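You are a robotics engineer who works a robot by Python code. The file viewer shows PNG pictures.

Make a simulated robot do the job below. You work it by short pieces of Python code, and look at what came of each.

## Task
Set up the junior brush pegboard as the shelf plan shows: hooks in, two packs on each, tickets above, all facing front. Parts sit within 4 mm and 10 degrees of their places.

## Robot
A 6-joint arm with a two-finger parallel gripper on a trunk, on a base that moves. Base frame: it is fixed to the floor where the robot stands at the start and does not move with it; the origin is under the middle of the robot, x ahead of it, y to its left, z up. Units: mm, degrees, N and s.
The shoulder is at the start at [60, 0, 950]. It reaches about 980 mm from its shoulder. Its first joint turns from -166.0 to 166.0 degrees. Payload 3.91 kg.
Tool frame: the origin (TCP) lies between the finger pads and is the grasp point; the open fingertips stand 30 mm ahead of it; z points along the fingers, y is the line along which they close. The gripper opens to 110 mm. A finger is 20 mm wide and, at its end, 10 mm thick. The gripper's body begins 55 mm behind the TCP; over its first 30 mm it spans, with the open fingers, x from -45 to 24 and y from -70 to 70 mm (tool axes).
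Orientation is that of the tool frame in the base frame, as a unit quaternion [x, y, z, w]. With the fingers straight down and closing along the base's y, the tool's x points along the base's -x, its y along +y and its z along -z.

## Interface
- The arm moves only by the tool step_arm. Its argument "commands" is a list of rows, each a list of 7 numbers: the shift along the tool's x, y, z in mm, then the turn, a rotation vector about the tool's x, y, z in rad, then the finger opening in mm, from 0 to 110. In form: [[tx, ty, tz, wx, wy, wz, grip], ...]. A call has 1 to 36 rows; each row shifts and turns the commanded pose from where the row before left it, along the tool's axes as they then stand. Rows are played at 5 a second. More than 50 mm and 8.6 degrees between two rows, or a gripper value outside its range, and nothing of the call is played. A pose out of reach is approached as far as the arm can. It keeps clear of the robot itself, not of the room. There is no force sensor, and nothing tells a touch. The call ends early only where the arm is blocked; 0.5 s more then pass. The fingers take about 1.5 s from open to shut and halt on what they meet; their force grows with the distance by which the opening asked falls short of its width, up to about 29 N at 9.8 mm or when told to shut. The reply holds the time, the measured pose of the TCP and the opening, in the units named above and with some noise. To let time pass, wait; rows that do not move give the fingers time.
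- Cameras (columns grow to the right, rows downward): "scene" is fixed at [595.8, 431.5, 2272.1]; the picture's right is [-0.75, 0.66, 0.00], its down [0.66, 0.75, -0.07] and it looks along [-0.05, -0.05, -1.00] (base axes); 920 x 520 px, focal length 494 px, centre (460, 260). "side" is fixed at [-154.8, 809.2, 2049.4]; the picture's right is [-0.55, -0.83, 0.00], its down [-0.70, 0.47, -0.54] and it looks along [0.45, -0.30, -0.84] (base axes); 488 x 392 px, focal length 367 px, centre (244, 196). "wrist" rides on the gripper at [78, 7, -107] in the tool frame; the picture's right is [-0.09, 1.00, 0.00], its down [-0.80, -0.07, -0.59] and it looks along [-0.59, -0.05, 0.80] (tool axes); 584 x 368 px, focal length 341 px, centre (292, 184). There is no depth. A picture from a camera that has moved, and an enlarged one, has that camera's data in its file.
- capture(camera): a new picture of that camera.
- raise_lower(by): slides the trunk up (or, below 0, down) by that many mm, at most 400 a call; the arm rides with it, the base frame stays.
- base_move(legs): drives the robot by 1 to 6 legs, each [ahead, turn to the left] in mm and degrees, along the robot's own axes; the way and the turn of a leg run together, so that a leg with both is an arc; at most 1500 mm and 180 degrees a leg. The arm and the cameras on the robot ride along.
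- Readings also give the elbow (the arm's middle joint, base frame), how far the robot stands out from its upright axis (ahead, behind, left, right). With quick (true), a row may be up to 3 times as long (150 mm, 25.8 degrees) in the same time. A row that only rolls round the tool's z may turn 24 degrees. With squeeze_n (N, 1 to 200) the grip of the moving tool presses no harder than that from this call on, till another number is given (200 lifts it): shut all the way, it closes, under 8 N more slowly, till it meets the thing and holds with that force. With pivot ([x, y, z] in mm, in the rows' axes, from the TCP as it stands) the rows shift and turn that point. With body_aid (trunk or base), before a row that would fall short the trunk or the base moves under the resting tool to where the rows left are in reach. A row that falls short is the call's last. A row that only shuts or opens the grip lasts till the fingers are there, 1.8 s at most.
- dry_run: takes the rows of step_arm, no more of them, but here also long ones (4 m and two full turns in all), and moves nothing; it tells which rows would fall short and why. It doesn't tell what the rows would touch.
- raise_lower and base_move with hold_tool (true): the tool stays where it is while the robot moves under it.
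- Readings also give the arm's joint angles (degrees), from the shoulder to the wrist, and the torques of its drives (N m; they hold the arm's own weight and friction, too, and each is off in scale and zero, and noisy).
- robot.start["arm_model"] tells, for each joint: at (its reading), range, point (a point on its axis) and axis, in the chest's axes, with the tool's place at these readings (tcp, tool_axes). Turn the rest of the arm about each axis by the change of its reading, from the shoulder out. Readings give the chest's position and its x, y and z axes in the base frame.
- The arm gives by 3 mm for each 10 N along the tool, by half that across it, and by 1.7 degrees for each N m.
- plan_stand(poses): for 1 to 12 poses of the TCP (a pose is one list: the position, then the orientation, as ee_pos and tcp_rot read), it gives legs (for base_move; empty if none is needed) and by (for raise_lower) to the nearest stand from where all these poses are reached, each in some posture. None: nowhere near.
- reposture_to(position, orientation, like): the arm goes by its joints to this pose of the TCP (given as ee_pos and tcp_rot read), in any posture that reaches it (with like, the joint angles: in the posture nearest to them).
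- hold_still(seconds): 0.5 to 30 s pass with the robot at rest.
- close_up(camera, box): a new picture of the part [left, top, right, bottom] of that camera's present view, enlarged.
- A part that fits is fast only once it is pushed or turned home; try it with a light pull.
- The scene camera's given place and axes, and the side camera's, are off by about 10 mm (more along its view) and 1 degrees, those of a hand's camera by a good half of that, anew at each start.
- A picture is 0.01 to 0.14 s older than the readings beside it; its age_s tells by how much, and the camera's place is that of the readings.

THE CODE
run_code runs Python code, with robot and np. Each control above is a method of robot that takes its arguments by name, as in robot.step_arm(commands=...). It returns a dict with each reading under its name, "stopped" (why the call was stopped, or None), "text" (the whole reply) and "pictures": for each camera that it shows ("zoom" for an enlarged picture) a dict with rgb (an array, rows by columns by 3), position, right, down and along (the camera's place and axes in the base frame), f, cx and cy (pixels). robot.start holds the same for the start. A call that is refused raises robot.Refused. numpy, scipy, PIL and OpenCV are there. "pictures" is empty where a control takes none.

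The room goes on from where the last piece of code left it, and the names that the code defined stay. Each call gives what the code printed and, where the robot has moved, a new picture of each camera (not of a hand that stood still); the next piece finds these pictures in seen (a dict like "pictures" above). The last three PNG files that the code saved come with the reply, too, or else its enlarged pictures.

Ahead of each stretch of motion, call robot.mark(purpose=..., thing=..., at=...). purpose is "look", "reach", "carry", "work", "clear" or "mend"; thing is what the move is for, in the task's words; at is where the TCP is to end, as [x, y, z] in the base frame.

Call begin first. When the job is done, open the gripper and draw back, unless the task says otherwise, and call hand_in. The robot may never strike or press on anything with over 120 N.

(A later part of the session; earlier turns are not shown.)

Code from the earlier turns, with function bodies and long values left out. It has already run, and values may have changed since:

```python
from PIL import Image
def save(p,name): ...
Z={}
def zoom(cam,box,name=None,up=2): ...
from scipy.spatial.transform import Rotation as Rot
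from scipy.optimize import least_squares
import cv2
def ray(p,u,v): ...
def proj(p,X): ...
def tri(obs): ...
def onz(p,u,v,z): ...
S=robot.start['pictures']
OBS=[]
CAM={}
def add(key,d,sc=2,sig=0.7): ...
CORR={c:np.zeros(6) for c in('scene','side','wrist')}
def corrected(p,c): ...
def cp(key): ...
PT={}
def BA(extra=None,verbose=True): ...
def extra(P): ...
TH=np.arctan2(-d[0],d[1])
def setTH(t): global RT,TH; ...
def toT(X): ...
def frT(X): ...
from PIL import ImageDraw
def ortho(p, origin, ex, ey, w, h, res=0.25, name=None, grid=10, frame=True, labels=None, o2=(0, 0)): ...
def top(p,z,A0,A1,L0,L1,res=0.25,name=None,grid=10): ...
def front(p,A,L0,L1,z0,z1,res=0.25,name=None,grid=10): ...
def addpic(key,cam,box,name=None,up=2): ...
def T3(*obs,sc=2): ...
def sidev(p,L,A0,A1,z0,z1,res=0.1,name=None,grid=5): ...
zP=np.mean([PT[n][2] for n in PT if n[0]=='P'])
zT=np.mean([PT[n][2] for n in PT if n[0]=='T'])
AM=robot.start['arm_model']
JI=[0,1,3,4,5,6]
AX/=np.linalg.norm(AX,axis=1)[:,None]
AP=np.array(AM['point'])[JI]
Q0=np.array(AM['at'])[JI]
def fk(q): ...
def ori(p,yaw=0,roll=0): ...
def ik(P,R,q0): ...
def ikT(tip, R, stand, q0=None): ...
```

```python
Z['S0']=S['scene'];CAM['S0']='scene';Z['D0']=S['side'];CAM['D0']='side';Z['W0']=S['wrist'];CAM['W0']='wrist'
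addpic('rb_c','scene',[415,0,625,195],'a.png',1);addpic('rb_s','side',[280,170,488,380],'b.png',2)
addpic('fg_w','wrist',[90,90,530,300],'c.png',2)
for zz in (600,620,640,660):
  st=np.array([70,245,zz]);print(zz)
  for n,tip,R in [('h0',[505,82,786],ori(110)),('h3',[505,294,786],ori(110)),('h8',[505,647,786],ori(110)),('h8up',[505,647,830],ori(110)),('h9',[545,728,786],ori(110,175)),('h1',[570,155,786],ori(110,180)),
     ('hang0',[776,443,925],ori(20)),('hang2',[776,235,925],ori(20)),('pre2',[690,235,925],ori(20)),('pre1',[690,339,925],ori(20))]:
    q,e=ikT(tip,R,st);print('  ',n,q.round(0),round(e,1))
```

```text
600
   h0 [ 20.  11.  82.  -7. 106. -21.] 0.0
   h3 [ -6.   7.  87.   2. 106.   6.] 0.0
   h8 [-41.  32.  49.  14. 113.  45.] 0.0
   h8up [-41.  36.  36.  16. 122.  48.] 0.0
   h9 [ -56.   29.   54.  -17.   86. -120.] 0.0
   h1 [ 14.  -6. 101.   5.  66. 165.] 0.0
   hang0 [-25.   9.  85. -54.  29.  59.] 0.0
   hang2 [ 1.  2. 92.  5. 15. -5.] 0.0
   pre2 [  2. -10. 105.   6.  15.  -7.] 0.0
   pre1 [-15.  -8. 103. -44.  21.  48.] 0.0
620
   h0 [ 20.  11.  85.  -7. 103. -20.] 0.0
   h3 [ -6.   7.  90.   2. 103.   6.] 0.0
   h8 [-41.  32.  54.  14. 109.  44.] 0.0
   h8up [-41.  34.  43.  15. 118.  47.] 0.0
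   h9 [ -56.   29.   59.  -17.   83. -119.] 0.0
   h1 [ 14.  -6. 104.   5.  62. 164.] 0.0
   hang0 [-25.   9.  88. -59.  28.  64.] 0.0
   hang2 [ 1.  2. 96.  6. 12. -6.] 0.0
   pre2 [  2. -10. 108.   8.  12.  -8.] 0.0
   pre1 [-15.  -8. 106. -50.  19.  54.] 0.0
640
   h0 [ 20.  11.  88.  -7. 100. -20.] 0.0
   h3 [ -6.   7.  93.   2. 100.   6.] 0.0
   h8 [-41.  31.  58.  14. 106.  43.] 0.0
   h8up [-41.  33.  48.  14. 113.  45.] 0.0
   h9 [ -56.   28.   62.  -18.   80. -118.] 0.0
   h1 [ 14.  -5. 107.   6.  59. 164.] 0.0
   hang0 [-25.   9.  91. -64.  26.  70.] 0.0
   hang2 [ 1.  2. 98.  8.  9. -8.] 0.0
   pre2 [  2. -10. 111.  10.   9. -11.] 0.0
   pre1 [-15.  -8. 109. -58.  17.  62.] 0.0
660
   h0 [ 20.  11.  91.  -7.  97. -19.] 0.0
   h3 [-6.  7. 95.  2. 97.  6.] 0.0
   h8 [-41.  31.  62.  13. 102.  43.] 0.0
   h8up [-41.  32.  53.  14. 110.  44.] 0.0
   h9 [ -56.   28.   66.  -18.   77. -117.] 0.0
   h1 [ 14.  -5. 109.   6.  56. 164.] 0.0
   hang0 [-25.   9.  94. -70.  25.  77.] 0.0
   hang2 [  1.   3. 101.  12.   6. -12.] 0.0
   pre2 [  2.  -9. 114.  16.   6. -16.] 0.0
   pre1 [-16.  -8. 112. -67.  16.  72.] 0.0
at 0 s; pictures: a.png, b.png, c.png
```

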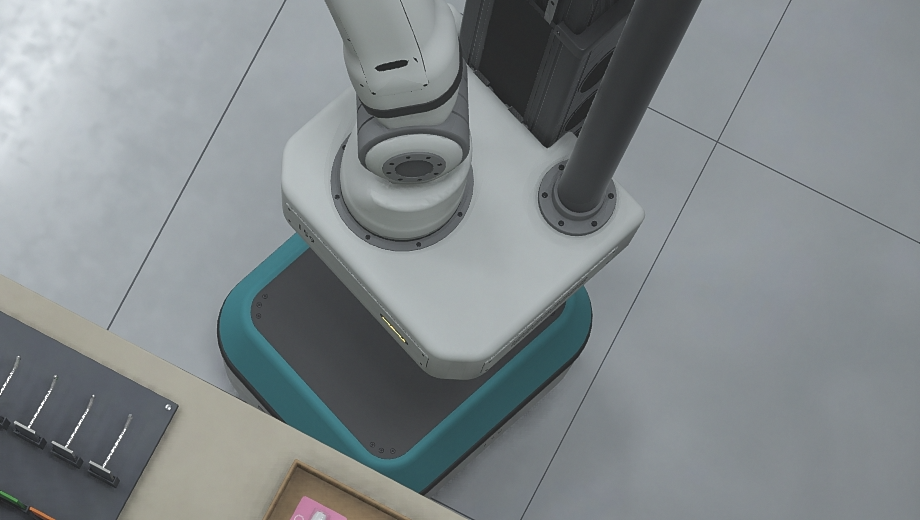

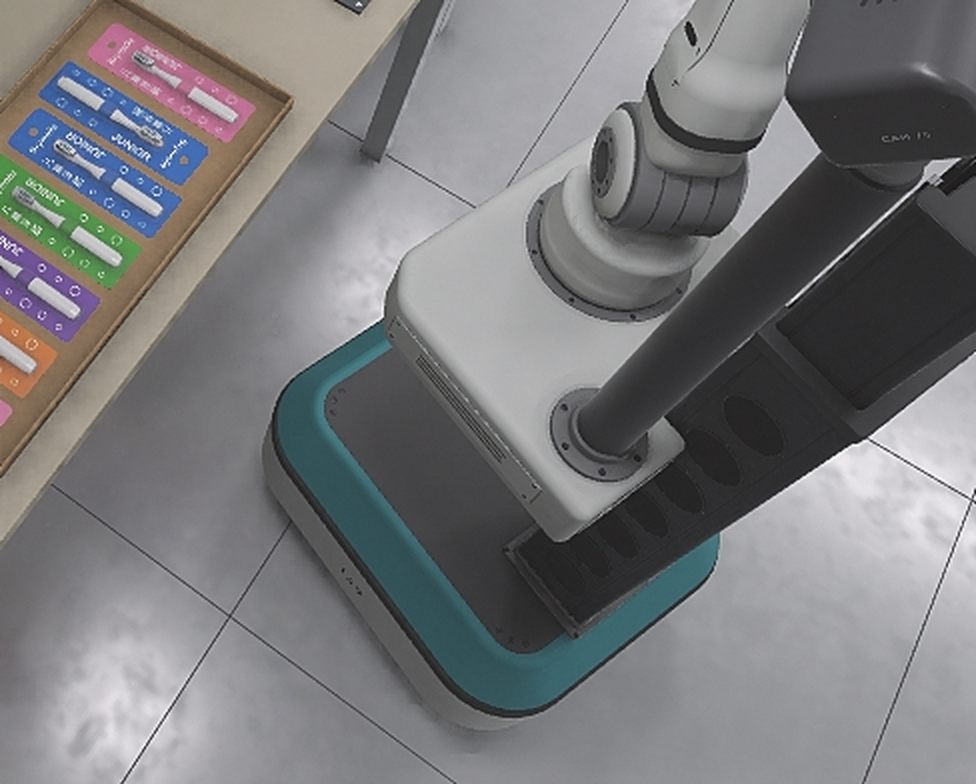

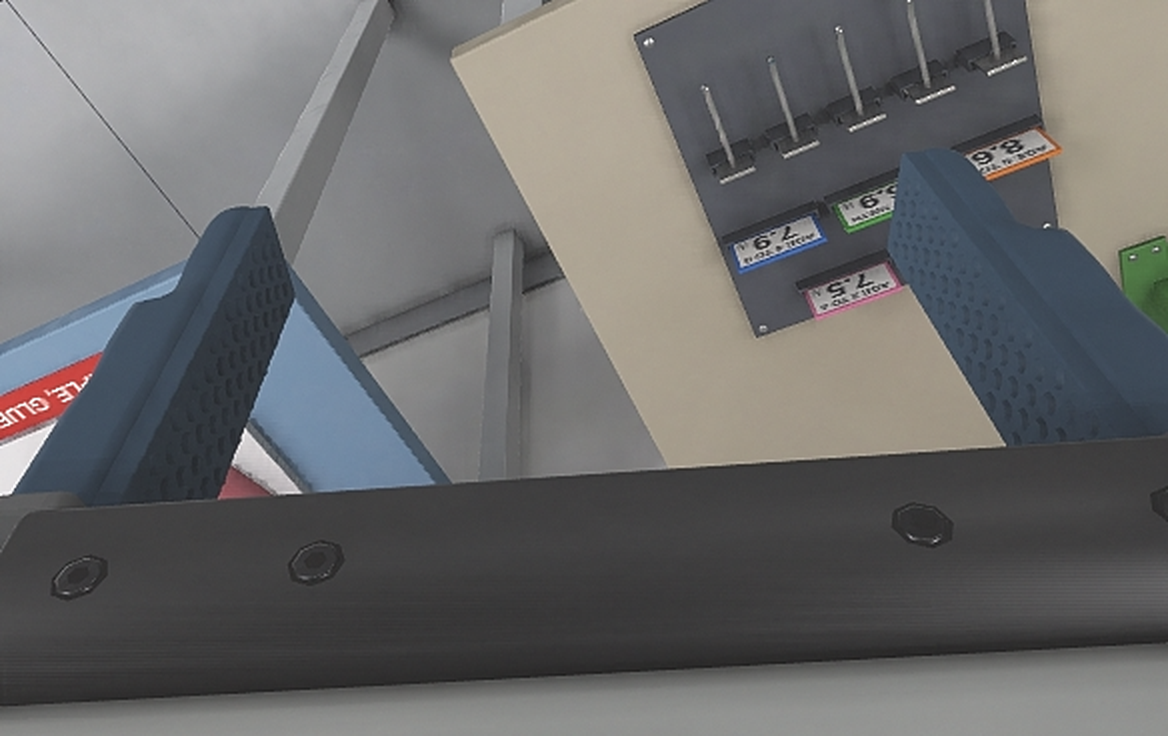

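```python
def pose(r): return np.array(r['ee_pos'],float),Rot.from_quat(r['tcp_rot']).as_matrix()
P0,R0=pose(robot.start)
def intool(p,P,R):
    q=dict(p);q['position']=(np.array(p['position'])-P)@R
    for k in('right','down','along'):q[k]=np.array(p[k])@R
    return q
w=intool(Z['fg_w'],P0,R0);print({k:v for k,v in w.items() if k!='rgb'})
for X in[(10,-55,30),(-10,-55,30),(10,55,30),(-10,55,30)]:print(X,2*proj(w,X))
for uv,y in[((270,207),-55),((294,297),-55),((903,154),55),((888,250),55)]:
    o,d=ray(w,uv[0]/2,uv[1]/2);print(o+d*(y-o[1])/d[1], o+d*(30-o[2])/d[2])
for i in range(4):
    r=robot.capture(camera='wrist');print(list(r.keys()) if i==0 else '',r.get('ee_pos'),r.get('tcp_rot'),r['pictures']['wrist']['position'],np.round(r['pictures']['wrist']['along']*1000,1))
addpic('fgL_w','wrist',[150,120,230,185],'a.png',2);addpic('fgR_w','wrist',[405,100,485,165],'b.png',2)
print(toT(onz(cp('rb_c'),455,378,760)),onz(cp('rb_c'),455,378,760),onz(cp('rb_c'),283,180,760),onz(cp('rb_c'),645,210,760))
```

```text
{'position': array([  77.9,    6.1, -106.4]), 'right': array([-0.09,  1.  ,  0.  ]), 'down': array([-0.8 , -0.07, -0.59]), 'along': array([-0.59, -0.05,  0.8 ]), 'f': 452.1, 'cx': 268.1, 'cy': 169.4, 'age_s': 0.109}
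(10, -55, 30) [212.83 206.41]
(-10, -55, 30) [245.82 303.67]
(10, 55, 30) [872.66 152.9 ]
(-10, 55, 30) [857.72 257.74]
[ -3.8  -55.    55.41] [  9.03 -45.4   30.  ]
[-24.6  -55.    53.87] [ -9.34 -45.9   30.  ]
[15.64 55.   17.51] [ 9.37 59.93 30.  ]
[-0.73 55.   17.21] [-8.86 60.06 30.  ]
['stopped', 'text', 'taken', 'pictures'] None None [ 302.1 -265.3 1432.7] [ 592.5  -53.4 -803.8]
 None None [ 302.1 -265.3 1432.7] [ 592.5  -53.4 -803.8]
 None None [ 302.1 -265.3 1432.7] [ 592.5  -53.4 -803.8]
 None None [ 302.1 -265.3 1432.7] [ 592.5  -53.4 -803.8]
[230.14 141.37 760.  ] [167.69 211.74 760.  ] [159.01 -98.92 760.  ] [-132.36  212.57  760.  ]
at 0 s; pictures: a.png, b.png
```

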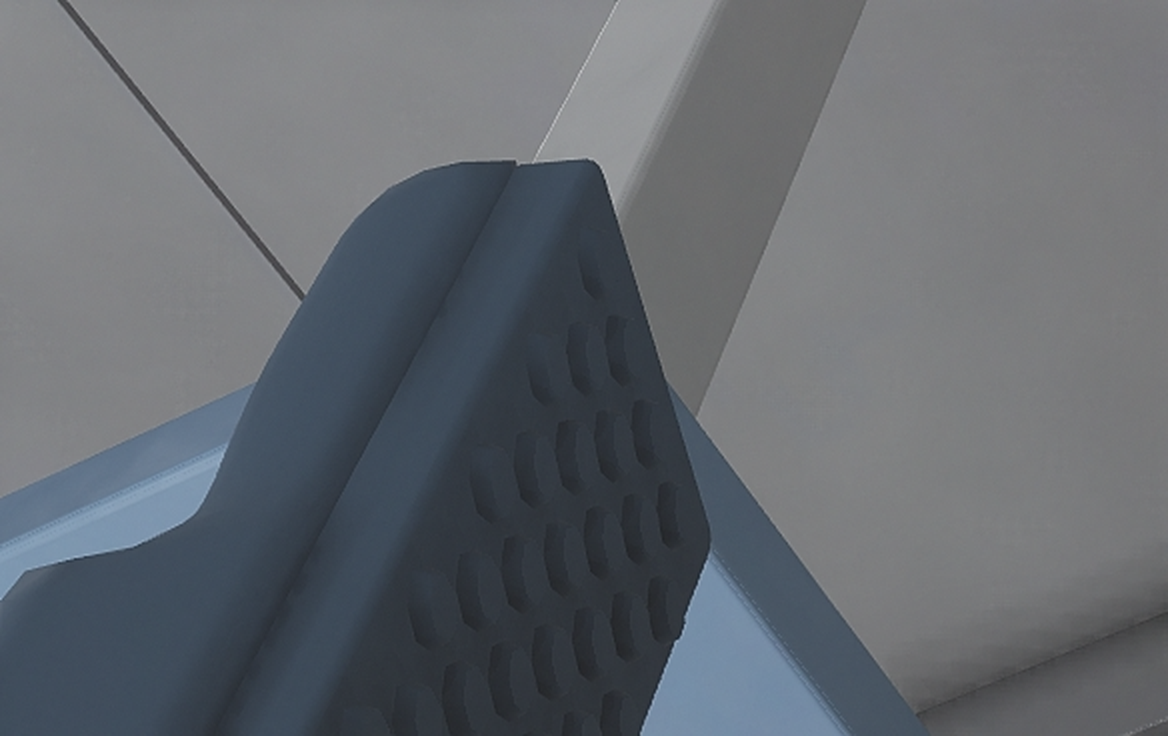

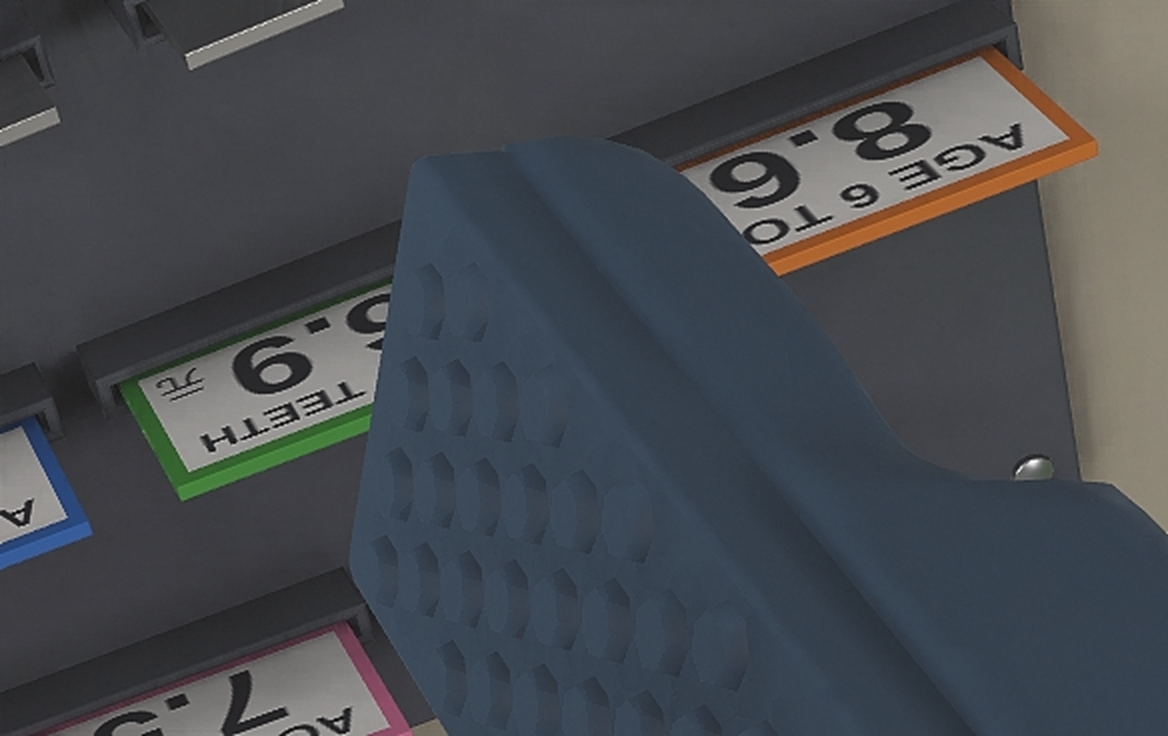

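```python
tgt=frT([70,245,0]);a=np.degrees(np.arctan2(tgt[1],tgt[0]));dd=float(np.hypot(*tgt[:2]))
LOG=[]
def rd(r):
    global LAST
    LAST=r;LOG.append({k:v for k,v in r.items() if k!='pictures'});P,R=pose(r)
    Rt=RT.T@R
    print('t',r['t'],'tip',toT(P+30*R[:,2]),'pitch %.2f'%np.degrees(np.arctan2(-Rt[2,2],Rt[0,2]*Rt[1,1]-Rt[1,2]*Rt[0,1])),'y',Rt[:,1]*57.3,'w',r['gripper_width'],'q',np.array(r['joint angles'])[JI].round(0),'z',r['chest position'][2],'stop',r['stopped'])
    return r
robot.mark(purpose='reach',thing='hooks',at=frT([450,-26,1156]).tolist())
r=rd(robot.base_move(legs=[[0,a],[dd,0],[0,np.degrees(TH)-a]]));print(r['text'])
Z['W1']=r['pictures'].get('wrist');CAM['W1']='wrist';RD={'W0':robot.start,'W1':r}
```

```text
t 9.7 tip [ 455.31  -15.08 1295.9 ] pitch 89.89 y [-0.45 57.3  -0.02] w 110.1 q [ 40.   9.  56.   0. 115. -40.] z 949.0 stop None
t: 9.7
ee_pos: [432.8, 142.0, 1325.9]
tcp_rot: [-0.178, 0.984, 0.0, 0.001]
gripper_width: 110.1
joint angles: [40.4, 9.0, 0.0, 55.9, 0.0, 115.0, -40.4]
joint torques: [0.71, -13.03, 0.25, -7.44, 0.06, -0.04, -0.02]
elbow: [132.8, 250.3, 1339.8]
trunk travel left (down, up): [-375.0, 235.0]
robot x, y, heading: [-19.5, 265.5, 20.3]
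stands out: [434.0, 260.0, 275.0, 342.0]
chest position: [-16.1, 264.2, 949.0]
chest axes: [[0.9366, 0.3503, 0.0], [-0.3503, 0.9366, 0.0], [0.0, 0.0, 1.0]]
at 10 s; pictures: scene, wrist, side
```

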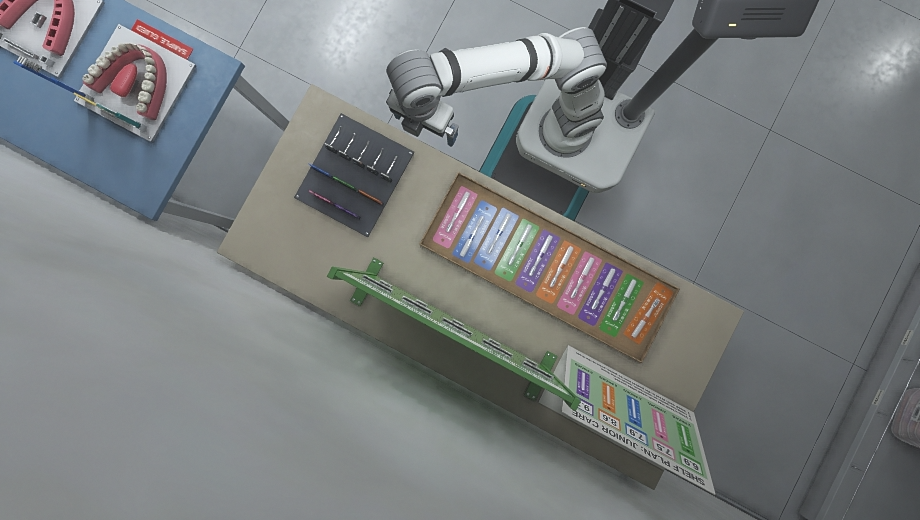

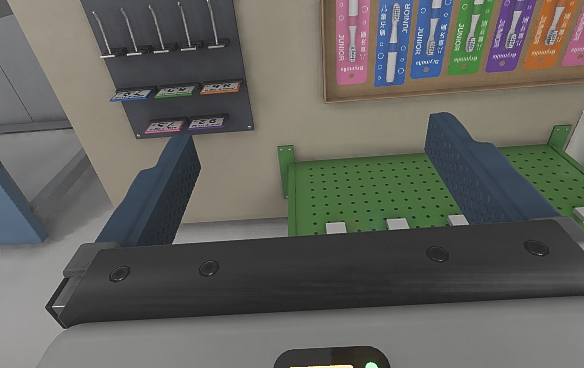

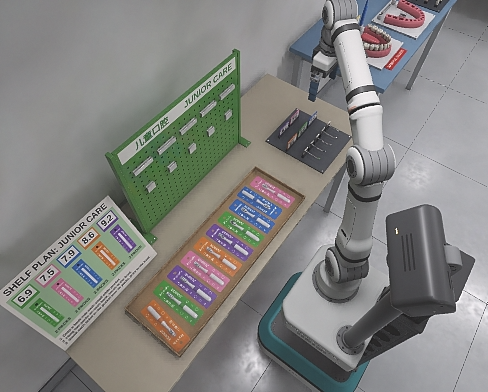

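```python
w=intool(Z['W1'],*pose(RD['W1']));print({k:np.round(v,4).tolist() for k,v in w.items() if k!='rgb'})
w=intool(Z['W0'],*pose(RD['W0']));print({k:np.round(v,4).tolist() for k,v in w.items() if k!='rgb'})
SHOT={'W0':'W0','hooks_w':'W0','fg_w':'W0','fgL_w':'W0','fgR_w':'W0','W1':'W1'}
def wtiles(tag,boxes=None):
    ks=[]
    for i,b in enumerate(boxes or [[x,y,x+210,y+132] for y in(0,115) for x in(0,187,374)]):
        k=f'{tag}_{i}';addpic(k,'wrist',b);SHOT[k]=tag;ks.append(k)
    return ks
ks1=wtiles('W1')
# fixed camera tiles over tray and board
kc=[];kd=[]
for i,b in enumerate([[420,170,540,270],[480,205,600,305],[540,240,660,340],[580,265,700,365]]):
    addpic(f'ct{i}','scene',b);kc.append(f'ct{i}')
for i,b in enumerate([[120,140,200,245],[150,110,230,200],[185,80,255,170]]):
    addpic(f'db{i}','side',b);kd.append(f'db{i}')
top(cp('pk_c'),783,420,640,605,690,0.25,'a.png')
Image.fromarray(Z['W1_0']['rgb']).resize((1168,736),Image.LANCZOS).save('b.png')
Image.fromarray(Z['W1_1']['rgb']).resize((1168,736),Image.LANCZOS).save('c.png')
```

```text
Traceback (most recent call last):
  File "code15", line 2, in <module>
    w=intool(Z['W1'],*pose(RD['W1']));print({k:np.round(v,4).tolist() for k,v in w.items() if k!='rgb'})
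  File "code13", line 5, in intool
    q=dict(p);q['position']=(np.array(p['position'])-P)@R
TypeError: 'NoneType' object is not iterable
at 10 s; pictures: none, as the robot has not moved
```

```python
Z['W1']=robot.capture(camera='wrist')['pictures']['wrist']
w=intool(Z['W1'],*pose(RD['W1']));print({k:np.round(v,4).tolist() for k,v in w.items() if k!='rgb'})
w=intool(Z['W0'],*pose(RD['W0']));print({k:np.round(v,4).tolist() for k,v in w.items() if k!='rgb'})
SHOT={'W0':'W0','hooks_w':'W0','fg_w':'W0','fgL_w':'W0','fgR_w':'W0','W1':'W1'}
def wtiles(tag,boxes=None):
    ks=[]
    for i,b in enumerate(boxes or [[x,y,x+210,y+132] for y in(0,115) for x in(0,187,374)]):
        k=f'{tag}_{i}';addpic(k,'wrist',b);SHOT[k]=tag;ks.append(k)
    return ks
ks1=wtiles('W1')
kc=[];kd=[]
for i,b in enumerate([[420,170,540,270],[480,205,600,305],[540,240,660,340],[580,265,700,365]]):
    addpic(f'ct{i}','scene',b);kc.append(f'ct{i}')
for i,b in enumerate([[120,140,200,245],[150,110,230,200],[185,80,255,170]]):
    addpic(f'db{i}','side',b);kd.append(f'db{i}')
top(cp('pk_c'),783,420,640,605,690,0.25,'a.png')
Image.fromarray(Z['W1_0']['rgb']).resize((1168,736),Image.LANCZOS).save('b.png')
Image.fromarray(Z['W1_1']['rgb']).resize((1168,736),Image.LANCZOS).save('c.png')
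print(toT(PT['h8']))
```

```text
{'position': [76.4481, 6.5333, -105.653], 'right': [-0.0888, 0.996, 0.0001], 'down': [-0.801, -0.0713, -0.5944], 'along': [-0.5922, -0.0528, 0.8042], 'f': 340.6, 'cx': 292.0, 'cy': 184.0, 'age_s': 0.096}
{'position': [77.9, 6.1, -106.4], 'right': [-0.0891, 0.996, 0.0003], 'down': [-0.8006, -0.0714, -0.5949], 'along': [-0.5925, -0.0534, 0.8038], 'f': 340.6, 'cx': 292.0, 'cy': 184.0, 'age_s': 0.109}
[612.51 646.33 782.97]
at 10 s; pictures: a.png, b.png, c.png
```

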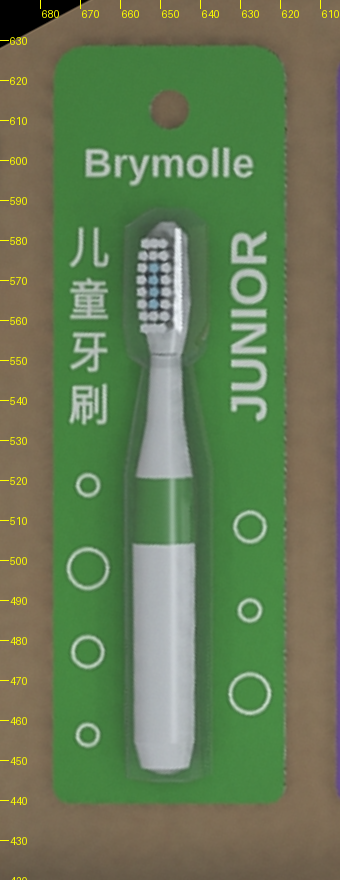

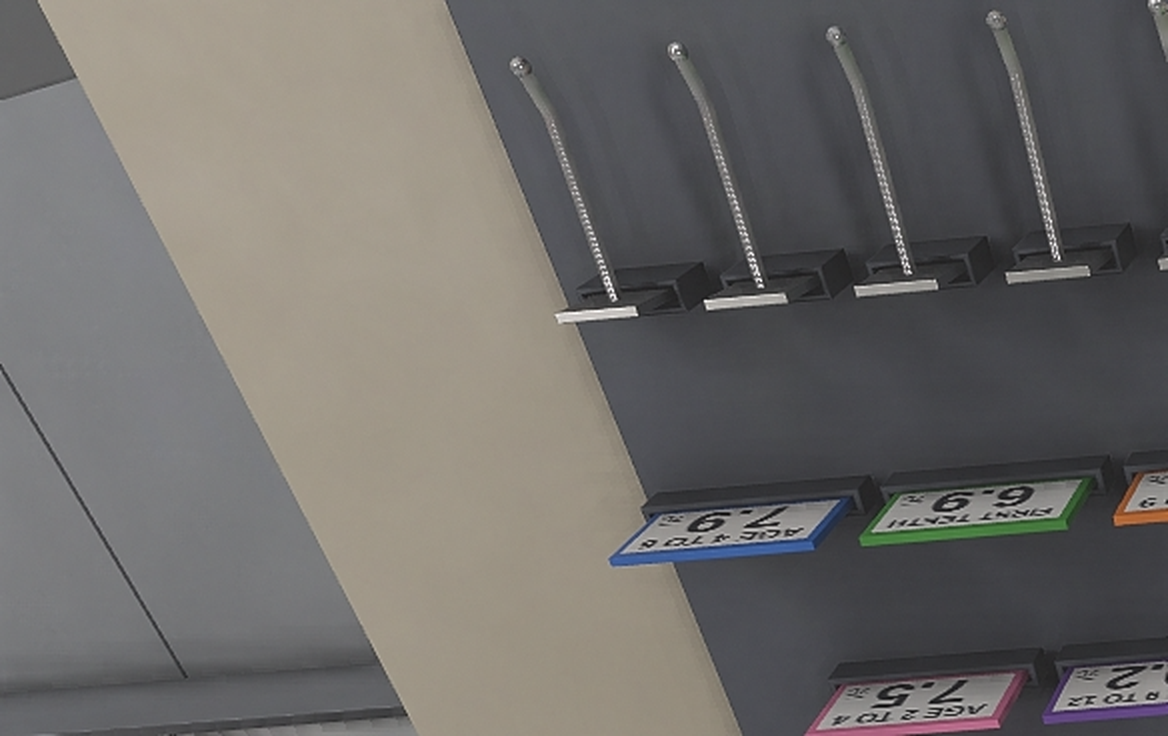

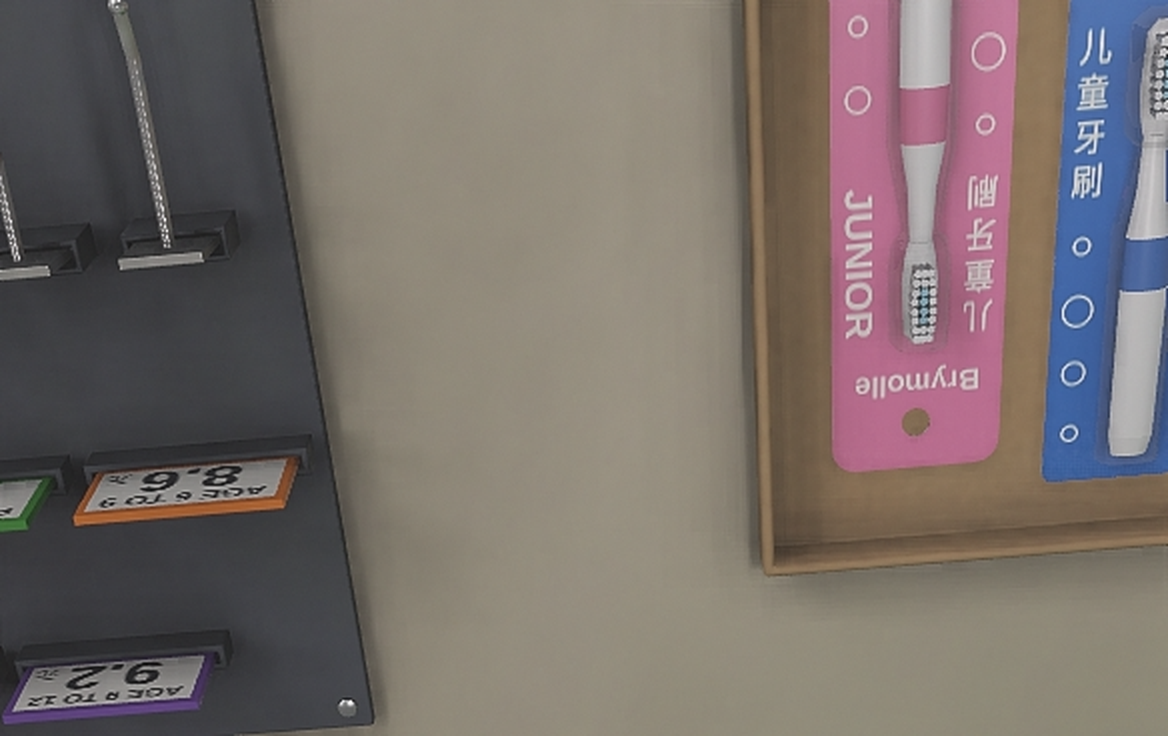

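```python
from scipy import ndimage as ndi
def patch(p,C,ex,ey,half,res):
    n=int(round(half/res));g=np.arange(-n,n+1)*res
    X=np.array(C,float)+g[None,:,None]*np.array(ex)+g[:,None,None]*np.array(ey)
    d=(X.reshape(-1,3)-p['position'])@p['along']
    if d.min()<20:return None
    uv=proj(p,X.reshape(-1,3)).reshape(len(g),len(g),2).astype(np.float32)-0.5
    H,W=p['rgb'].shape[:2]
    if uv.min()<0 or uv[...,0].max()>W-1 or uv[...,1].max()>H-1:return None
    return cv2.remap(np.ascontiguousarray(p['rgb']),uv[...,0],uv[...,1],cv2.INTER_CUBIC).astype(np.float32)
def tmpl(kind,r,res):
    n=int(round((r+1.6)/res));g=np.arange(-n,n+1)*res;d=np.hypot(*np.meshgrid(g,g))
    t=np.exp(-((d-r)/0.55)**2) if kind=='ring' else 1/(1+np.exp((d-r)/0.2))
    return t.astype(np.float32),n
def findmark(p,C,ex,ey,kind,r,search=3,res=0.2,thr=0.7):
    # C,ex,ey in base frame; returns uv, score, 3d point
    t,n=tmpl(kind,r,res);im=patch(p,C,ex,ey,n*res+search,res)
    if im is None:return None
    if kind=='ring':g=im.min(2)
    elif kind=='dark':g=-im[...,1]
    else:
        H=im.shape[0];d=np.hypot(*np.meshgrid(np.arange(H)-H//2,np.arange(H)-H//2))*res
        g=np.linalg.norm(im-np.median(im[d>r+1],0),axis=1+1)
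    m=cv2.matchTemplate(np.ascontiguousarray(g),t,cv2.TM_CCOEFF_NORMED);j,i=np.unravel_index(m.argmax(),m.shape)
    if m[j,i]<thr or min(i,j)==0 or max(i,j)==m.shape[0]-1:return None
    sub=lambda a,b,c:0.5*(a-c)/(a-2*b+c)
    c=(m.shape[0]-1)/2
    X=np.array(C)+np.array(ex)*(i+sub(*m[j,i-1:i+2])-c)*res+np.array(ey)*(j+sub(*m[j-1:j+2,i])-c)*res
    return proj(p,X),float(m[j,i]),X
RING=np.array([[-94.1,20.25,2.6],[-114.8,20.25,4.9],[-135.6,20.25,3.7],[-156.4,20.25,2.6],[-104.4,-20.25,3.7],[-125.2,-20.25,2.6],[-146.0,-20.25,4.9]])
eA,eL,eZ=RT.T.copy()
for k in['tray_c','pk_c','ct2','ct3','tray_s3']:
    m=findmark(cp(k),PT['h8'],eA,eL,'hole',4.7);print(k,None if m is None else (toT(m[2]),round(m[1],2),m[0]*2),Z[k]['f'],Z[k]['cx'],Z[k]['cy'])
    for a,b,r in RING[[0,3,6]]:
        m=findmark(cp(k),PT['h8']+a*eA+b*eL,eA,eL,'ring',r,thr=.5);print('   ',None if m is None else (toT(m[2]),round(m[1],2)))
```

```text
tray_c (array([612.55, 647.42, 782.97]), 0.96, array([1220.72,  830.28])) 1254.4 231.7 241.0
    (array([518.76, 667.98, 782.97]), 0.82)
    (array([456.22, 668.04, 782.97]), 0.8)
    (array([466.56, 627.43, 782.97]), 0.84)
pk_c (array([612.65, 647.68, 782.97]), 0.99, array([702.82, 883.55])) 3428.6 -684.0 -34.7
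    (array([518.68, 667.97, 782.97]), 0.98)
    (array([456.22, 668.04, 782.97]), 0.98)
    (array([466.58, 627.55, 782.97]), 0.97)
ct2 (array([612.78, 647.75, 782.97]), 0.97, array([1017.15,  923.24])) 2571.5 -268.0 104.0
    (array([518.69, 667.93, 782.97]), 0.96)
    (array([456.23, 667.98, 782.97]), 0.97)
    (array([466.6 , 627.49, 782.97]), 0.97)
ct3 (array([612.74, 647.68, 782.97]), 0.98, array([601.  , 663.01])) 2571.5 -476.0 -26.0
    (array([518.69, 667.92, 782.97]), 0.96)
    (array([456.23, 667.98, 782.97]), 0.97)
    (array([466.6 , 627.49, 782.97]), 0.97)
tray_s3 (array([611.7 , 646.53, 782.97]), 0.98, array([367.76, 161.25])) 1599.8 544.5 -322.3
    (array([518.07, 666.77, 782.97]), 0.94)
    (array([455.72, 666.79, 782.97]), 0.97)
    (array([466.07, 626.38, 782.97]), 0.95)
at 10 s; pictures: none, as the robot has not moved
```

```python
PACK={i:np.r_[toT(PT[f'h{i}'])[:2],0.] for i in range(10)};PACK[1][2]=180;PACK[9][2]=175.5
G=dict(zc=783.,bA=802.,bL=238.,bz=985.,byaw=0.,pitch=25.,pitchz=25.)
LAY=np.vstack([[0,0],RING[:,:2]])
def packpt(pk,lay,z):
    c,s=np.cos(np.radians(pk[2])),np.sin(np.radians(pk[2]))
    return np.stack([pk[0]+c*lay[...,0]-s*lay[...,1],pk[1]+s*lay[...,0]+c*lay[...,1],np.full(np.shape(lay[...,0]),z)],-1)
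def holept(ij,g):
    ij=np.asarray(ij,float);l=ij[...,0]*g['pitch']
    return np.stack([g['bA']-l*np.radians(g['byaw']),g['bL']+l,g['bz']+ij[...,1]*g['pitchz']],-1)
POBS=[];HOBS=[];FOBS=[]
DSH={}
def cp(key):
    q=corrected(Z[key],CORR[CAM[key]]);d=DSH.get(SHOT.get(key))
    return corrected(q,d) if d is not None else q
def find_packs(keys,ids=range(10),search=3,thr=0.85):
    n=0
    for k in keys:
        POBS[:]=[o for o in POBS if o[0]!=k];p=cp(k)
        for i in ids:
            for j in range(8):
                m=findmark(p,frT(packpt(PACK[i],LAY[j],G['zc'])),eA,eL,'ring' if j else 'hole',RING[j-1,2] if j else 4.7,search,thr=thr)
                if m is not None:POBS.append((k,i,j,*m[0]));n+=1
    return n
def find_holes(keys,search=4,thr=0.88):
    n=0
    for k in keys:
        HOBS[:]=[o for o in HOBS if o[0]!=k];p=cp(k)
        for i in range(-10,11):
            for j in range(-7,8):
                m=findmark(p,frT(holept((i,j),G)),eL,eZ,'dark',2.9,search,res=0.25,thr=thr)
                if m is not None:HOBS.append((k,i,j,*m[0]));n+=1
    return n
print(find_packs(kc+['tray_s1','tray_s2','tray_s3']),find_packs(ks1,search=8),find_holes(kd),find_holes(ks1,search=9,thr=.85))
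for k in kd+ks1:
    o=[q for q in HOBS if q[0]==k]
    if o:
        e=np.array([proj(cp(k),frT(holept(q[1:3],G)))-q[3:] for q in o]);print(k,len(o),e.mean(0),e.std(0))
for k in kc+ks1:
    o=[q for q in POBS if q[0]==k]
    if o:
        e=np.array([proj(cp(k),frT(packpt(PACK[q[1]],LAY[q[2]],G['zc'])))-q[3:] for q in o]);print(k,len(o),e.mean(0),e.std(0))
```

```text
269 17 518 111
db0 169 [0.77 0.05] [0.19 0.33]
db1 203 [ 1.05 -0.29] [0.22 0.43]
db2 146 [ 1.15 -0.71] [0.15 0.31]
W1_4 51 [-9.16  0.95] [0.8  0.33]
W1_5 60 [-7.95  1.49] [1.1  0.43]
ct0 41 [-0.16 -0.93] [0.26 0.22]
ct1 57 [-0.46 -1.02] [0.52 0.29]
ct2 44 [-0.63 -0.89] [1.37 1.07]
ct3 27 [-0.68 -0.78] [1.72 1.35]
W1_1 7 [-4.73  1.77] [0.26 0.5 ]
W1_2 10 [-3.48  2.03] [0.51 0.43]
at 10 s; pictures: none, as the robot has not moved
```

```python
add('W1_0',dict(t0=(519,67),t1=(677,51),t2=(836,35),t3=(995,19),k0fr=(556,314),k0fl=(637,306),k1fr=(705,300),k1fl=(787,293),k2fr=(855,286),k2fl=(938,279),k3fr=(1006,272),k3fl=(1089,265),Bfr=(610,558),Bfl=(814,541),Gfr=(860,536),Gfl=(1067,519)),2,0.8)
add('W1_1',dict(m3=(347,707),k4fr=(119,259),k4fl=(203,252),Ofr=(74,515),Ofl=(284,498)),2,0.8)
OBS[:]=[o for o in OBS if not(o[0][0]=='h')]
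for i in range(10):PT.pop(f'h{i}',None)
# fingertip inner corners: key, sx, sy, opening, u, v
FOBS[:]=[('fgL_w',1,-1,110.05,596/2,159/2),('fgL_w',-1,-1,110.05,712/2,541/2),('fgR_w',1,1,110.05,414/2,157/2),('fgR_w',-1,1,110.05,349/2,571/2)]
WN=intool(Z['W0'],*pose(RD['W0']));WN['position']=np.array([77.6,6.6,-106.6]);del WN['rgb']
def wtool(key=None,c=None):
    q=dict(WN)
    if key is not None:
        p=Z[key] if isinstance(key,str) else key
        q.update({k:p[k] for k in('f','cx','cy','rgb')})
    return corrected(q,CORR['wrist'] if c is None else c)
G['fx']=9.3
SIG_SH=[.4,.4,.4,.04,.04,.04]
def BA2(verbose=True,useW0=True):
    names=sorted({o[0] for o in OBS if sum(1 for q in OBS if q[0]==o[0])>=2});idx={n:i for i,n in enumerate(names)}
    obs=[o for o in OBS if o[0] in idx]
    for n in names:
        if n not in PT: PT[n]=tri([(cp(o[1]),o[2],o[3]) for o in obs if o[0]==n])[0]
    keys=sorted({o[1] for o in obs}|{o[0] for o in POBS+HOBS})
    shots=sorted({SHOT[k] for k in keys if k in SHOT});gk=list(G);cams=list(CORR)
    x0=np.concatenate([CORR[c] for c in cams]+[DSH.get(s,np.zeros(6)) for s in shots]+[[G[k] for k in gk]]+[PACK[i] for i in range(10)]+[LAY[1:].ravel()]+[PT[n] for n in names])
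    def un(x):
        C={c:x[6*i:6*i+6] for i,c in enumerate(cams)};n=18
        D={s:x[n+6*i:n+6*i+6] for i,s in enumerate(shots)};n+=6*len(shots)
        g=dict(zip(gk,x[n:n+len(gk)]));n+=len(gk)
        pk=x[n:n+30].reshape(10,3);n+=30
        lay=np.vstack([[0,0],x[n:n+14].reshape(7,2)]);n+=14
        return C,D,g,pk,lay,x[n:].reshape(-1,3)
    grp={}
    for k in keys:
        a=[o for o in obs if o[1]==k];b=np.array([o[1:] for o in POBS if o[0]==k]).reshape(-1,4);c=np.array([o[1:] for o in HOBS if o[0]==k]).reshape(-1,4)
        sb=0.25*max(1,np.sqrt(len(b)/12));sc=0.3*max(1,np.sqrt(len(c)/12))
        grp[k]=(np.array([idx[o[0]] for o in a],int),b[:,0].astype(int),b[:,1].astype(int),c[:,:2],np.vstack([np.array([o[2:4] for o in a]).reshape(-1,2),b[:,2:],c[:,2:]]),np.r_[[o[4] for o in a],[sb]*len(b),[sc]*len(c)])
    pri={'scene':[7,7,14,.8,.8,.8],'side':[7,7,14,.8,.8,.8],'wrist':[5,5,8,.5,.5,.5]}
    def f(x,rep=False):
        C,D,g,pk,lay,P=un(x);r=[]
        PK=np.array([packpt(pk[i],lay,g['zc']) for i in range(10)])
        for k in keys:
            ii,bi,bj,cij,uv,sg=grp[k];p=corrected(Z[k],C[CAM[k]])
            if k in SHOT:p=corrected(p,D[SHOT[k]])
            e=proj(p,np.vstack([P[ii],frT(PK[bi,bj]),frT(holept(cij,g))]))-uv
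            r.append((e/sg[:,None]).ravel())
            if rep:print('  ',k,len(e),'rms',np.sqrt((e**2).mean(0)),'max',np.abs(e).max().round(1))
        for k,sx,sy,w,u,v in FOBS:
            e=proj(wtool(k,C['wrist']),[sx*g['fx'],sy*w/2,30])-[u,v];r.append(e/(Z[k]['f']/160*0.3))
            if rep:print('   finger',k,e/Z[k]['f']*160)
        for c in cams:r.append(C[c]/pri[c])
        for s in shots:r.append(D[s]/SIG_SH)
        r.append([(g['fx']-9.3)/.5,(lay[1:5,1].mean()+lay[5:,1].mean())/.01,(lay[1,1]-lay[4,1])/.01])
        Pd={n:P[idx[n]] for n in names}
        for gr in(['m1','m2','m3','m4'],[n for n in names if n[0]=='T' and n[2]=='f'],[n for n in names if n[0]=='P' and n[2]=='f']):
            z=np.array([Pd[n][2] for n in gr]);r.append((z-z.mean())/.3)
        return np.concatenate(r)
    s=least_squares(f,x0,loss='soft_l1',f_scale=2,x_scale='jac',max_nfev=25)
    C,D,g,pk,lay,P=un(s.x);CORR.update(C);DSH.update(D);G.update(g);LAY[:]=lay
    for i in range(10):PACK[i]=pk[i]
    for n,p in zip(names,P):PT[n]=p
    print('cost',round(s.cost,1),CORR,'\n',D,'\n',{k:round(float(v),2) for k,v in G.items()})
    cov=np.linalg.pinv(s.jac.T@s.jac);sd=un(np.sqrt(np.diag(cov)));print('sd wrist',sd[0]['wrist'],{k:round(float(v),2) for k,v in sd[2].items()})
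    if verbose:f(s.x,True)
import time;t0=time.time();BA2();print(time.time()-t0)
print(wtool()['position'])
for i in range(10):print(i,PACK[i])
for n in sorted(PT):
    if n[0] in 'tP':print(n,toT(PT[n]))
```

```text
cost 56.0 {'scene': array([ 6.61,  3.7 , -8.67, -0.76, -0.53,  0.33]), 'side': array([ 3.19,  2.22,  7.18, -0.03, -0.15, -0.67]), 'wrist': array([-7.67,  1.52, -6.14,  0.12, -0.12,  0.18])} 
 {'W0': array([ 0.01, -0.06,  0.05,  0.01,  0.  , -0.02]), 'W1': array([-0.04,  0.06, -0.05, -0.01, -0.  ,  0.02])} 
 {'zc': 781.25, 'bA': 799.58, 'bL': 239.08, 'bz': 986.31, 'byaw': -0.04, 'pitch': 25.0, 'pitchz': 25.03, 'fx': 9.54}
sd wrist [0.25 0.25 0.45 0.07 0.07 0.08] {'zc': 1.66, 'bA': 1.46, 'bL': 1.15, 'bz': 1.21, 'byaw': 0.1, 'pitch': 0.06, 'pitchz': 0.06, 'fx': 0.16}
   W1_0 16 rms [0.35 0.36] max 1.0
   W1_1 12 rms [0.2  0.27] max 0.7
   W1_2 10 rms [0.07 0.06] max 0.2
   W1_4 51 rms [0.04 0.1 ] max 0.2
   W1_5 60 rms [0.05 0.08] max 0.2
   board_c1 14 rms [0.37 0.57] max 1.1
   board_c2 11 rms [0.66 1.03] max 1.9
   board_s1 8 rms [1.68 0.6 ] max 3.1
   board_s2 15 rms [0.53 0.44] max 1.2
   ct0 41 rms [0.04 0.05] max 0.1
   ct1 57 rms [0.03 0.05] max 0.2
   ct2 44 rms [0.04 0.07] max 0.3
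   ct3 27 rms [0.07 0.07] max 0.3
   db0 169 rms [0.06 0.06] max 0.2
   db1 203 rms [0.06 0.06] max 0.2
   db2 146 rms [0.08 0.1 ] max 0.2
   hk_c 16 rms [0.23 0.34] max 0.7
   hooks_s 16 rms [0.34 0.1 ] max 0.7
   hooks_w 9 rms [0.18 0.27] max 0.4
   mat_c 9 rms [0.63 0.85] max 1.4
   mat_s 4 rms [0.42 0.38] max 0.6
   tk_c 11 rms [0.2  0.31] max 0.6
   tk_s 11 rms [0.25 0.19] max 0.5
   tray_s1 35 rms [0.07 0.05] max 0.2
   tray_s2 43 rms [0.06 0.06] max 0.3
   tray_s3 22 rms [0.03 0.07] max 0.3
   finger fgL_w [0.   0.02]
   finger fgL_w [-0.03  0.03]
   finger fgR_w [0.01 0.02]
   finger fgR_w [-0.   -0.07]
30.713926315307617
[  80.7    -0.82 -112.44]
0 [608.68  79.74  -0.06]
1 [460.38 153.72 179.96]
2 [608.77 221.8   -0.05]
3 [608.84 292.83  -0.05]
4 [608.9  363.89  -0.04]
5 [608.94 434.97  -0.02]
6 [608.99 505.9   -0.06]
7 [609.07 576.9   -0.06]
8 [609.12 647.99  -0.03]
9 [433.12 738.92 173.72]
P0fl [ 789.22  459.69 1025.76]
P0fr [ 788.52  426.38 1025.65]
P1fl [ 788.71  354.43 1025.75]
P1fr [ 788.56  321.98 1025.72]
P2fl [ 788.67  250.12 1025.76]
P2fr [ 788.39  217.85 1025.85]
P3fl [ 788.64  145.58 1025.73]
P3fr [ 788.51  113.35 1025.82]
P4fl [ 788.55   41.3  1025.71]
P4fr [ 788.92    8.63 1025.8 ]
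t0 [ 453.25 -352.53  815.03]
t1 [ 453.28 -304.37  815.19]
t2 [ 453.06 -256.16  815.63]
t3 [ 453.1  -208.34  815.12]
t4 [ 453.38 -159.93  815.78]
at 10 s; pictures: none, as the robot has not moved
```

```python
from scipy.spatial.transform import Slerp
WR=np.stack([WN['right'],WN['down'],WN['along']],1);U,_,Vt=np.linalg.svd(WR);WR=U@Vt
WSAMP=[]
def campose(p):
    Rc=np.stack([p['right'],p['down'],p['along']],1);U,_,Vt=np.linalg.svd(Rc);R=U@Vt@WR.T
    return np.array(p['position'])-R@WN['position'],R
def here():
    P,R=campose(robot.capture(camera='wrist')['pictures']['wrist']);return toT(P+30*R[:,2]),RT.T@R
def ang(R):return np.array([np.degrees(np.arctan2(-R[2,2],R[0,2]*R[1,1]-R[1,2]*R[0,1])),np.degrees(np.arctan2(-R[0,1],R[1,1])),np.degrees(R[2,1])])
def plan(start,wps,grip0,acc=14.):
    # start=(tip,R); wps: dict(p,R,g,v,b): fingertip goal, orientation, opening at the goal, mm per row, blend radius
    Ps=[np.array(start[0],float)]+[np.array(w['p'],float) for w in wps];Rs=[start[1]];gs=[grip0]
    for w in wps:Rs.append(w.get('R',Rs[-1]));gs.append(w.get('g',gs[-1]))
    n=len(wps);sl=Slerp(range(n+1),Rot.from_matrix(np.array(Rs)))
    ln=np.array([max(np.linalg.norm(Ps[i+1]-Ps[i]),np.degrees(Rot.from_matrix(Rs[i].T@Rs[i+1]).magnitude())*3,1e-3) for i in range(n)])
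    def raw(u):
        i=min(int(u),n-1);f=u-i;return Ps[i]*(1-f)+Ps[i+1]*f,sl([min(u,n)])[0],gs[i]*(1-f)+gs[i+1]*f
    pts=[];u=0
    for i in range(n):
        b=wps[i].get('b',0) if i<n-1 else 0;v=wps[i].get('v',42)
        ue=max(u,i+1-min(b/ln[i],0.5 if i else 0.9))
        for s in np.linspace(u,ue,60):pts.append((*raw(s),v))
        if b:
            u=i+1+min(b/ln[i+1],0.5 if i+1<n-1 else 0.9);a,c,e=raw(ue),raw(i+1),raw(u);v2=wps[i+1].get('v',42)
            for t in np.linspace(0,1,30)[1:-1]:
                w=np.array([(1-t)**2,2*t*(1-t),t*t]);rv=w[0]*(c[1].inv()*a[1]).as_rotvec()+w[2]*(c[1].inv()*e[1]).as_rotvec()
                pts.append((w@np.array([a[0],c[0],e[0]]),c[1]*Rot.from_rotvec(rv),w@[a[2],c[2],e[2]],v+(v2-v)*t))
        else:u=i+1
    X=np.array([p[0] for p in pts]);Q=Rot.concatenate([p[1] for p in pts]);g=np.array([p[2] for p in pts]);vm=np.array([p[3] for p in pts],float)
    T=X-30*Q.as_matrix()[:,:,2]
    ds=np.maximum.reduce([np.linalg.norm(np.diff(X,axis=0),axis=1),np.linalg.norm(np.diff(T,axis=0),axis=1),np.degrees((Q[:-1].inv()*Q[1:]).magnitude())*5.6])+1e-6
    v=vm.copy();v[0]=min(v[0],4);v[-1]=min(v[-1],2)
    for i in range(1,len(v)):v[i]=min(v[i],np.sqrt(v[i-1]**2+2*acc*ds[i-1]))
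    for i in range(len(v)-2,-1,-1):v[i]=min(v[i],np.sqrt(v[i+1]**2+2*acc*ds[i]))
    t=np.r_[0,np.cumsum(ds/((v[1:]+v[:-1])/2))];N=max(1,int(np.ceil(t[-1])));ts=np.linspace(0,t[-1],N+1)
    Xs=np.stack([np.interp(ts,t,X[:,k]) for k in range(3)],1);Qs=Slerp(t,Q)(np.clip(ts,0,t[-1])).as_matrix();gg=np.interp(ts,t,g)
    return Xs,Qs,gg
def torows(Xs,Qs,gg):
    T=Xs-30*Qs[:,:,2]
    return [[*map(float,(T[i+1]-T[i])@Qs[i]),*map(float,Rot.from_matrix(Qs[i].T@Qs[i+1]).as_rotvec()),float(np.clip(gg[i+1],0,110))] for i in range(len(T)-1)]
def jcheck(Xs,Qs,dz=0):
    C=np.array(LAST['chest position'])+[0,0,dz];Rc=np.array(LAST['chest axes']).T;q=np.array(LAST['joint angles'])[JI];out=[]
    for X,Q in zip(Xs,Qs):
        q,e=ik((frT(X-30*Q[:,2])-C)@Rc,Rc.T@RT@Q,q);out.append(np.r_[q,e])
    o=np.array(out);print('joints min',o.min(0).round(0),'max',o.max(0).round(0),'step',np.abs(np.diff(o,axis=0)).max(0).round(0),'end',o[-1].round(0),'rows',len(o)-1)
    return o
GRIP=110.
def go(wps,start=None,dry=False,tail=None,**kw):
    global GRIP,GOAL
    Xs,Qs,gg=plan(start or here(),wps,GRIP);rows=torows(Xs,Qs,gg)
    if tail is not None:rows+=[[0,0,0,0,0,0,float(g)] for g in tail]
    if dry:
        o=jcheck(Xs,Qs);print(robot.dry_run(commands=rows[:36])['text']);return Xs,Qs,o
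    for i in range(0,len(rows),36):
        r=robot.step_arm(commands=rows[i:i+36],**kw)
        if r['stopped']:break
    GRIP=rows[-1][6];GOAL=(Xs[-1],Qs[-1]);after(r);return r
def after(r):
    global LAST
    LAST=r;LOG.append({k:v for k,v in r.items() if k!='pictures'})
    p=robot.capture(camera='wrist')['pictures']['wrist'];P,R=pose(r);WSAMP.append((np.array(p['position'])-P)@R)
    X,Q=here()
    print('t',r['t'],'tip',X,'ang',ang(Q),'err',X-GOAL[0],np.degrees(Rot.from_matrix(Q@GOAL[1].T).as_rotvec()),'read-cam',toT(P+30*R[:,2])-X,'w',r['gripper_width'],'q',np.array(r['joint angles'])[JI].round(0),'z',r['chest position'][2],'STOP' if r['stopped'] else '',r['stopped'] or '')
def mark(purpose,thing,tip,R):robot.mark(purpose=purpose,thing=thing,at=frT(np.array(tip)-30*R[:,2]).round(1).tolist())
HP=42
def hookgrip(i):
    t=toT(PT[f't{i}']);R=ori(HP);return np.array([t[0]+43,t[1],np.mean([PT[f't{k}'][2] for k in range(5)])-4.25])+8*R[:,2],R
g,R=hookgrip(4);pre=g+[-35,0,70]
mark('reach','hook',pre,R)
r=robot.raise_lower(by=-190);GOAL=here();after(r)
Z['W2']=robot.capture(camera='wrist')['pictures']['wrist'];CAM['W2']='wrist';ks2=wtiles('W2')
go([dict(p=pre,R=R,g=24)],dry=True);
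```

```text
t 12.6 tip [ 456.75  -14.45 1106.83] ang [89.91  0.44  0.01] err [0. 0. 0.] [0. 0. 0.] read-cam [-0.03 -1.4  -0.73] w 110.1 q [ 40.   9.  56.   0. 115. -40.] z 760.1  
joints min [ 40.   1.  55.   0.  59. -96.   0.] max [ 69.   9. 107.  54. 115. -40.   0.] step [ 5.  3.  8.  9. 10. 10.  0.] end [ 69.   8. 107.  54.  59. -96.   0.] rows 10
every row is in reach
at 13 s; pictures: scene, wrist, side, 057_zoom.png, 058_zoom.png, 059_zoom.png
```

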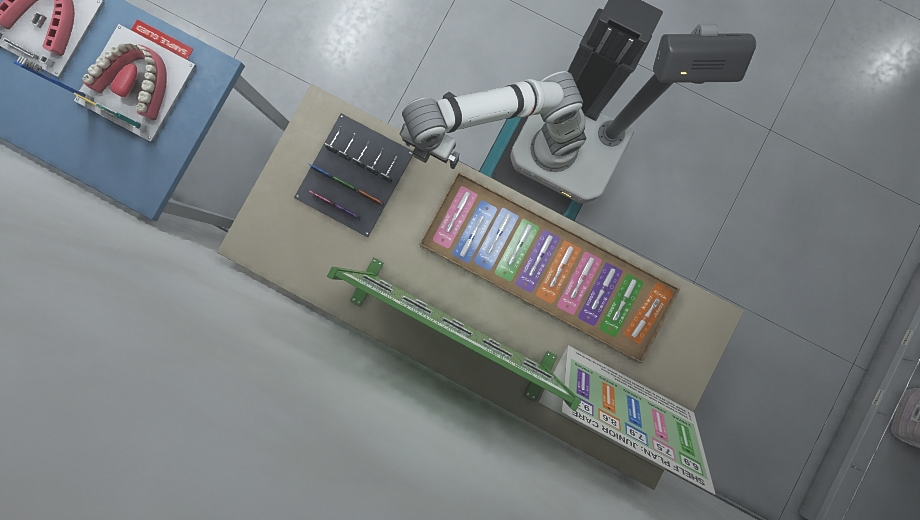

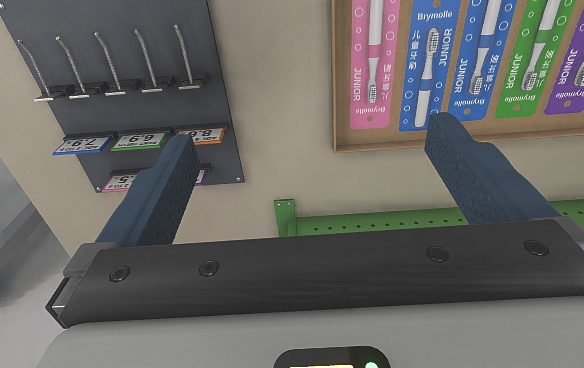

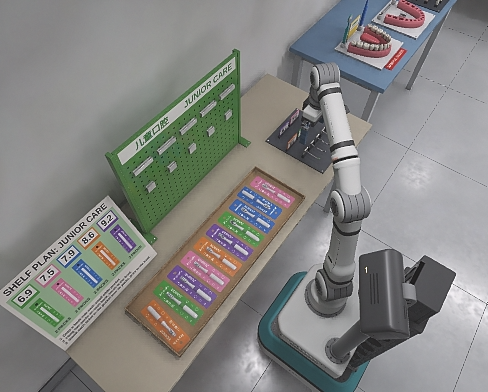

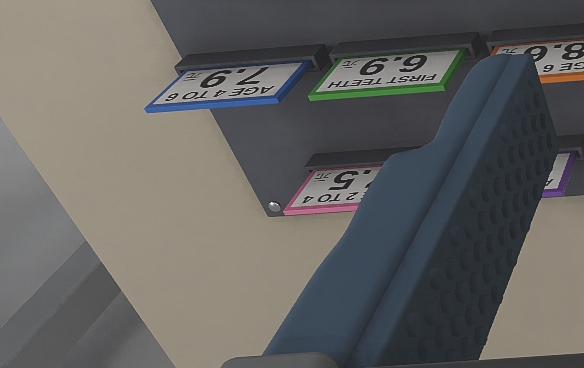

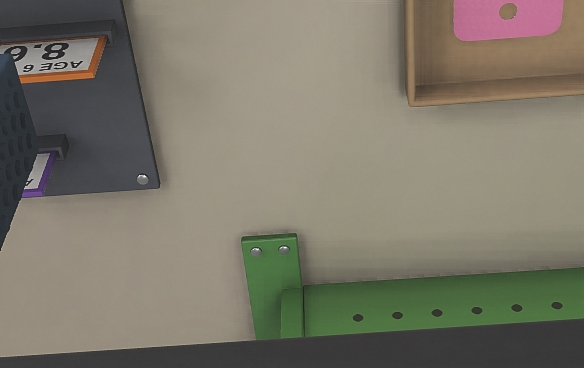

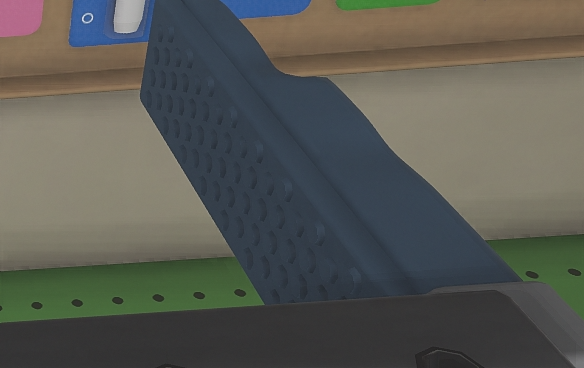

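```python
go([dict(p=pre,R=R,g=26)])
def shot(tag,boxes=None):
    Z[tag]=robot.capture(camera='wrist')['pictures']['wrist'];CAM[tag]='wrist';SHOT[tag]=tag;RD[tag]=LAST
    return wtiles(tag,boxes)
ks3=shot('W3')
def show(key,name,pts=None,up=2,tool=False):
    p=Z[key] if isinstance(key,str) else key
    I=Image.fromarray(p['rgb']).resize((p['rgb'].shape[1]*up,p['rgb'].shape[0]*up),Image.LANCZOS);D=ImageDraw.Draw(I)
    if pts is not None:
        q=wtool(key) if tool else (cp(key) if isinstance(key,str) else p)
        for X in pts:
            u,v=proj(q,X)*up;D.line([(u-5,v),(u+5,v)],fill='red');D.line([(u,v-5),(u,v+5)],fill='red')
    I.save(name)
show('W3','a.png',[PT[n] for n in PT]);show('W3_1','b.png',[PT[n] for n in PT]);show('W3_4','c.png',[PT[n] for n in PT])
```

```text
t 15.4 tip [ 466.25 -161.61  874.63] ang [42.18  0.08 -0.33] err [-1.08 -1.69 -1.12] [-0.33  0.18  0.08] read-cam [ 0.29  1.23 -0.93] w 26.0 q [ 70.   8. 107.  54.  59. -96.] z 760.1
at 15 s; pictures: scene, wrist, side, a.png, b.png, c.png
```

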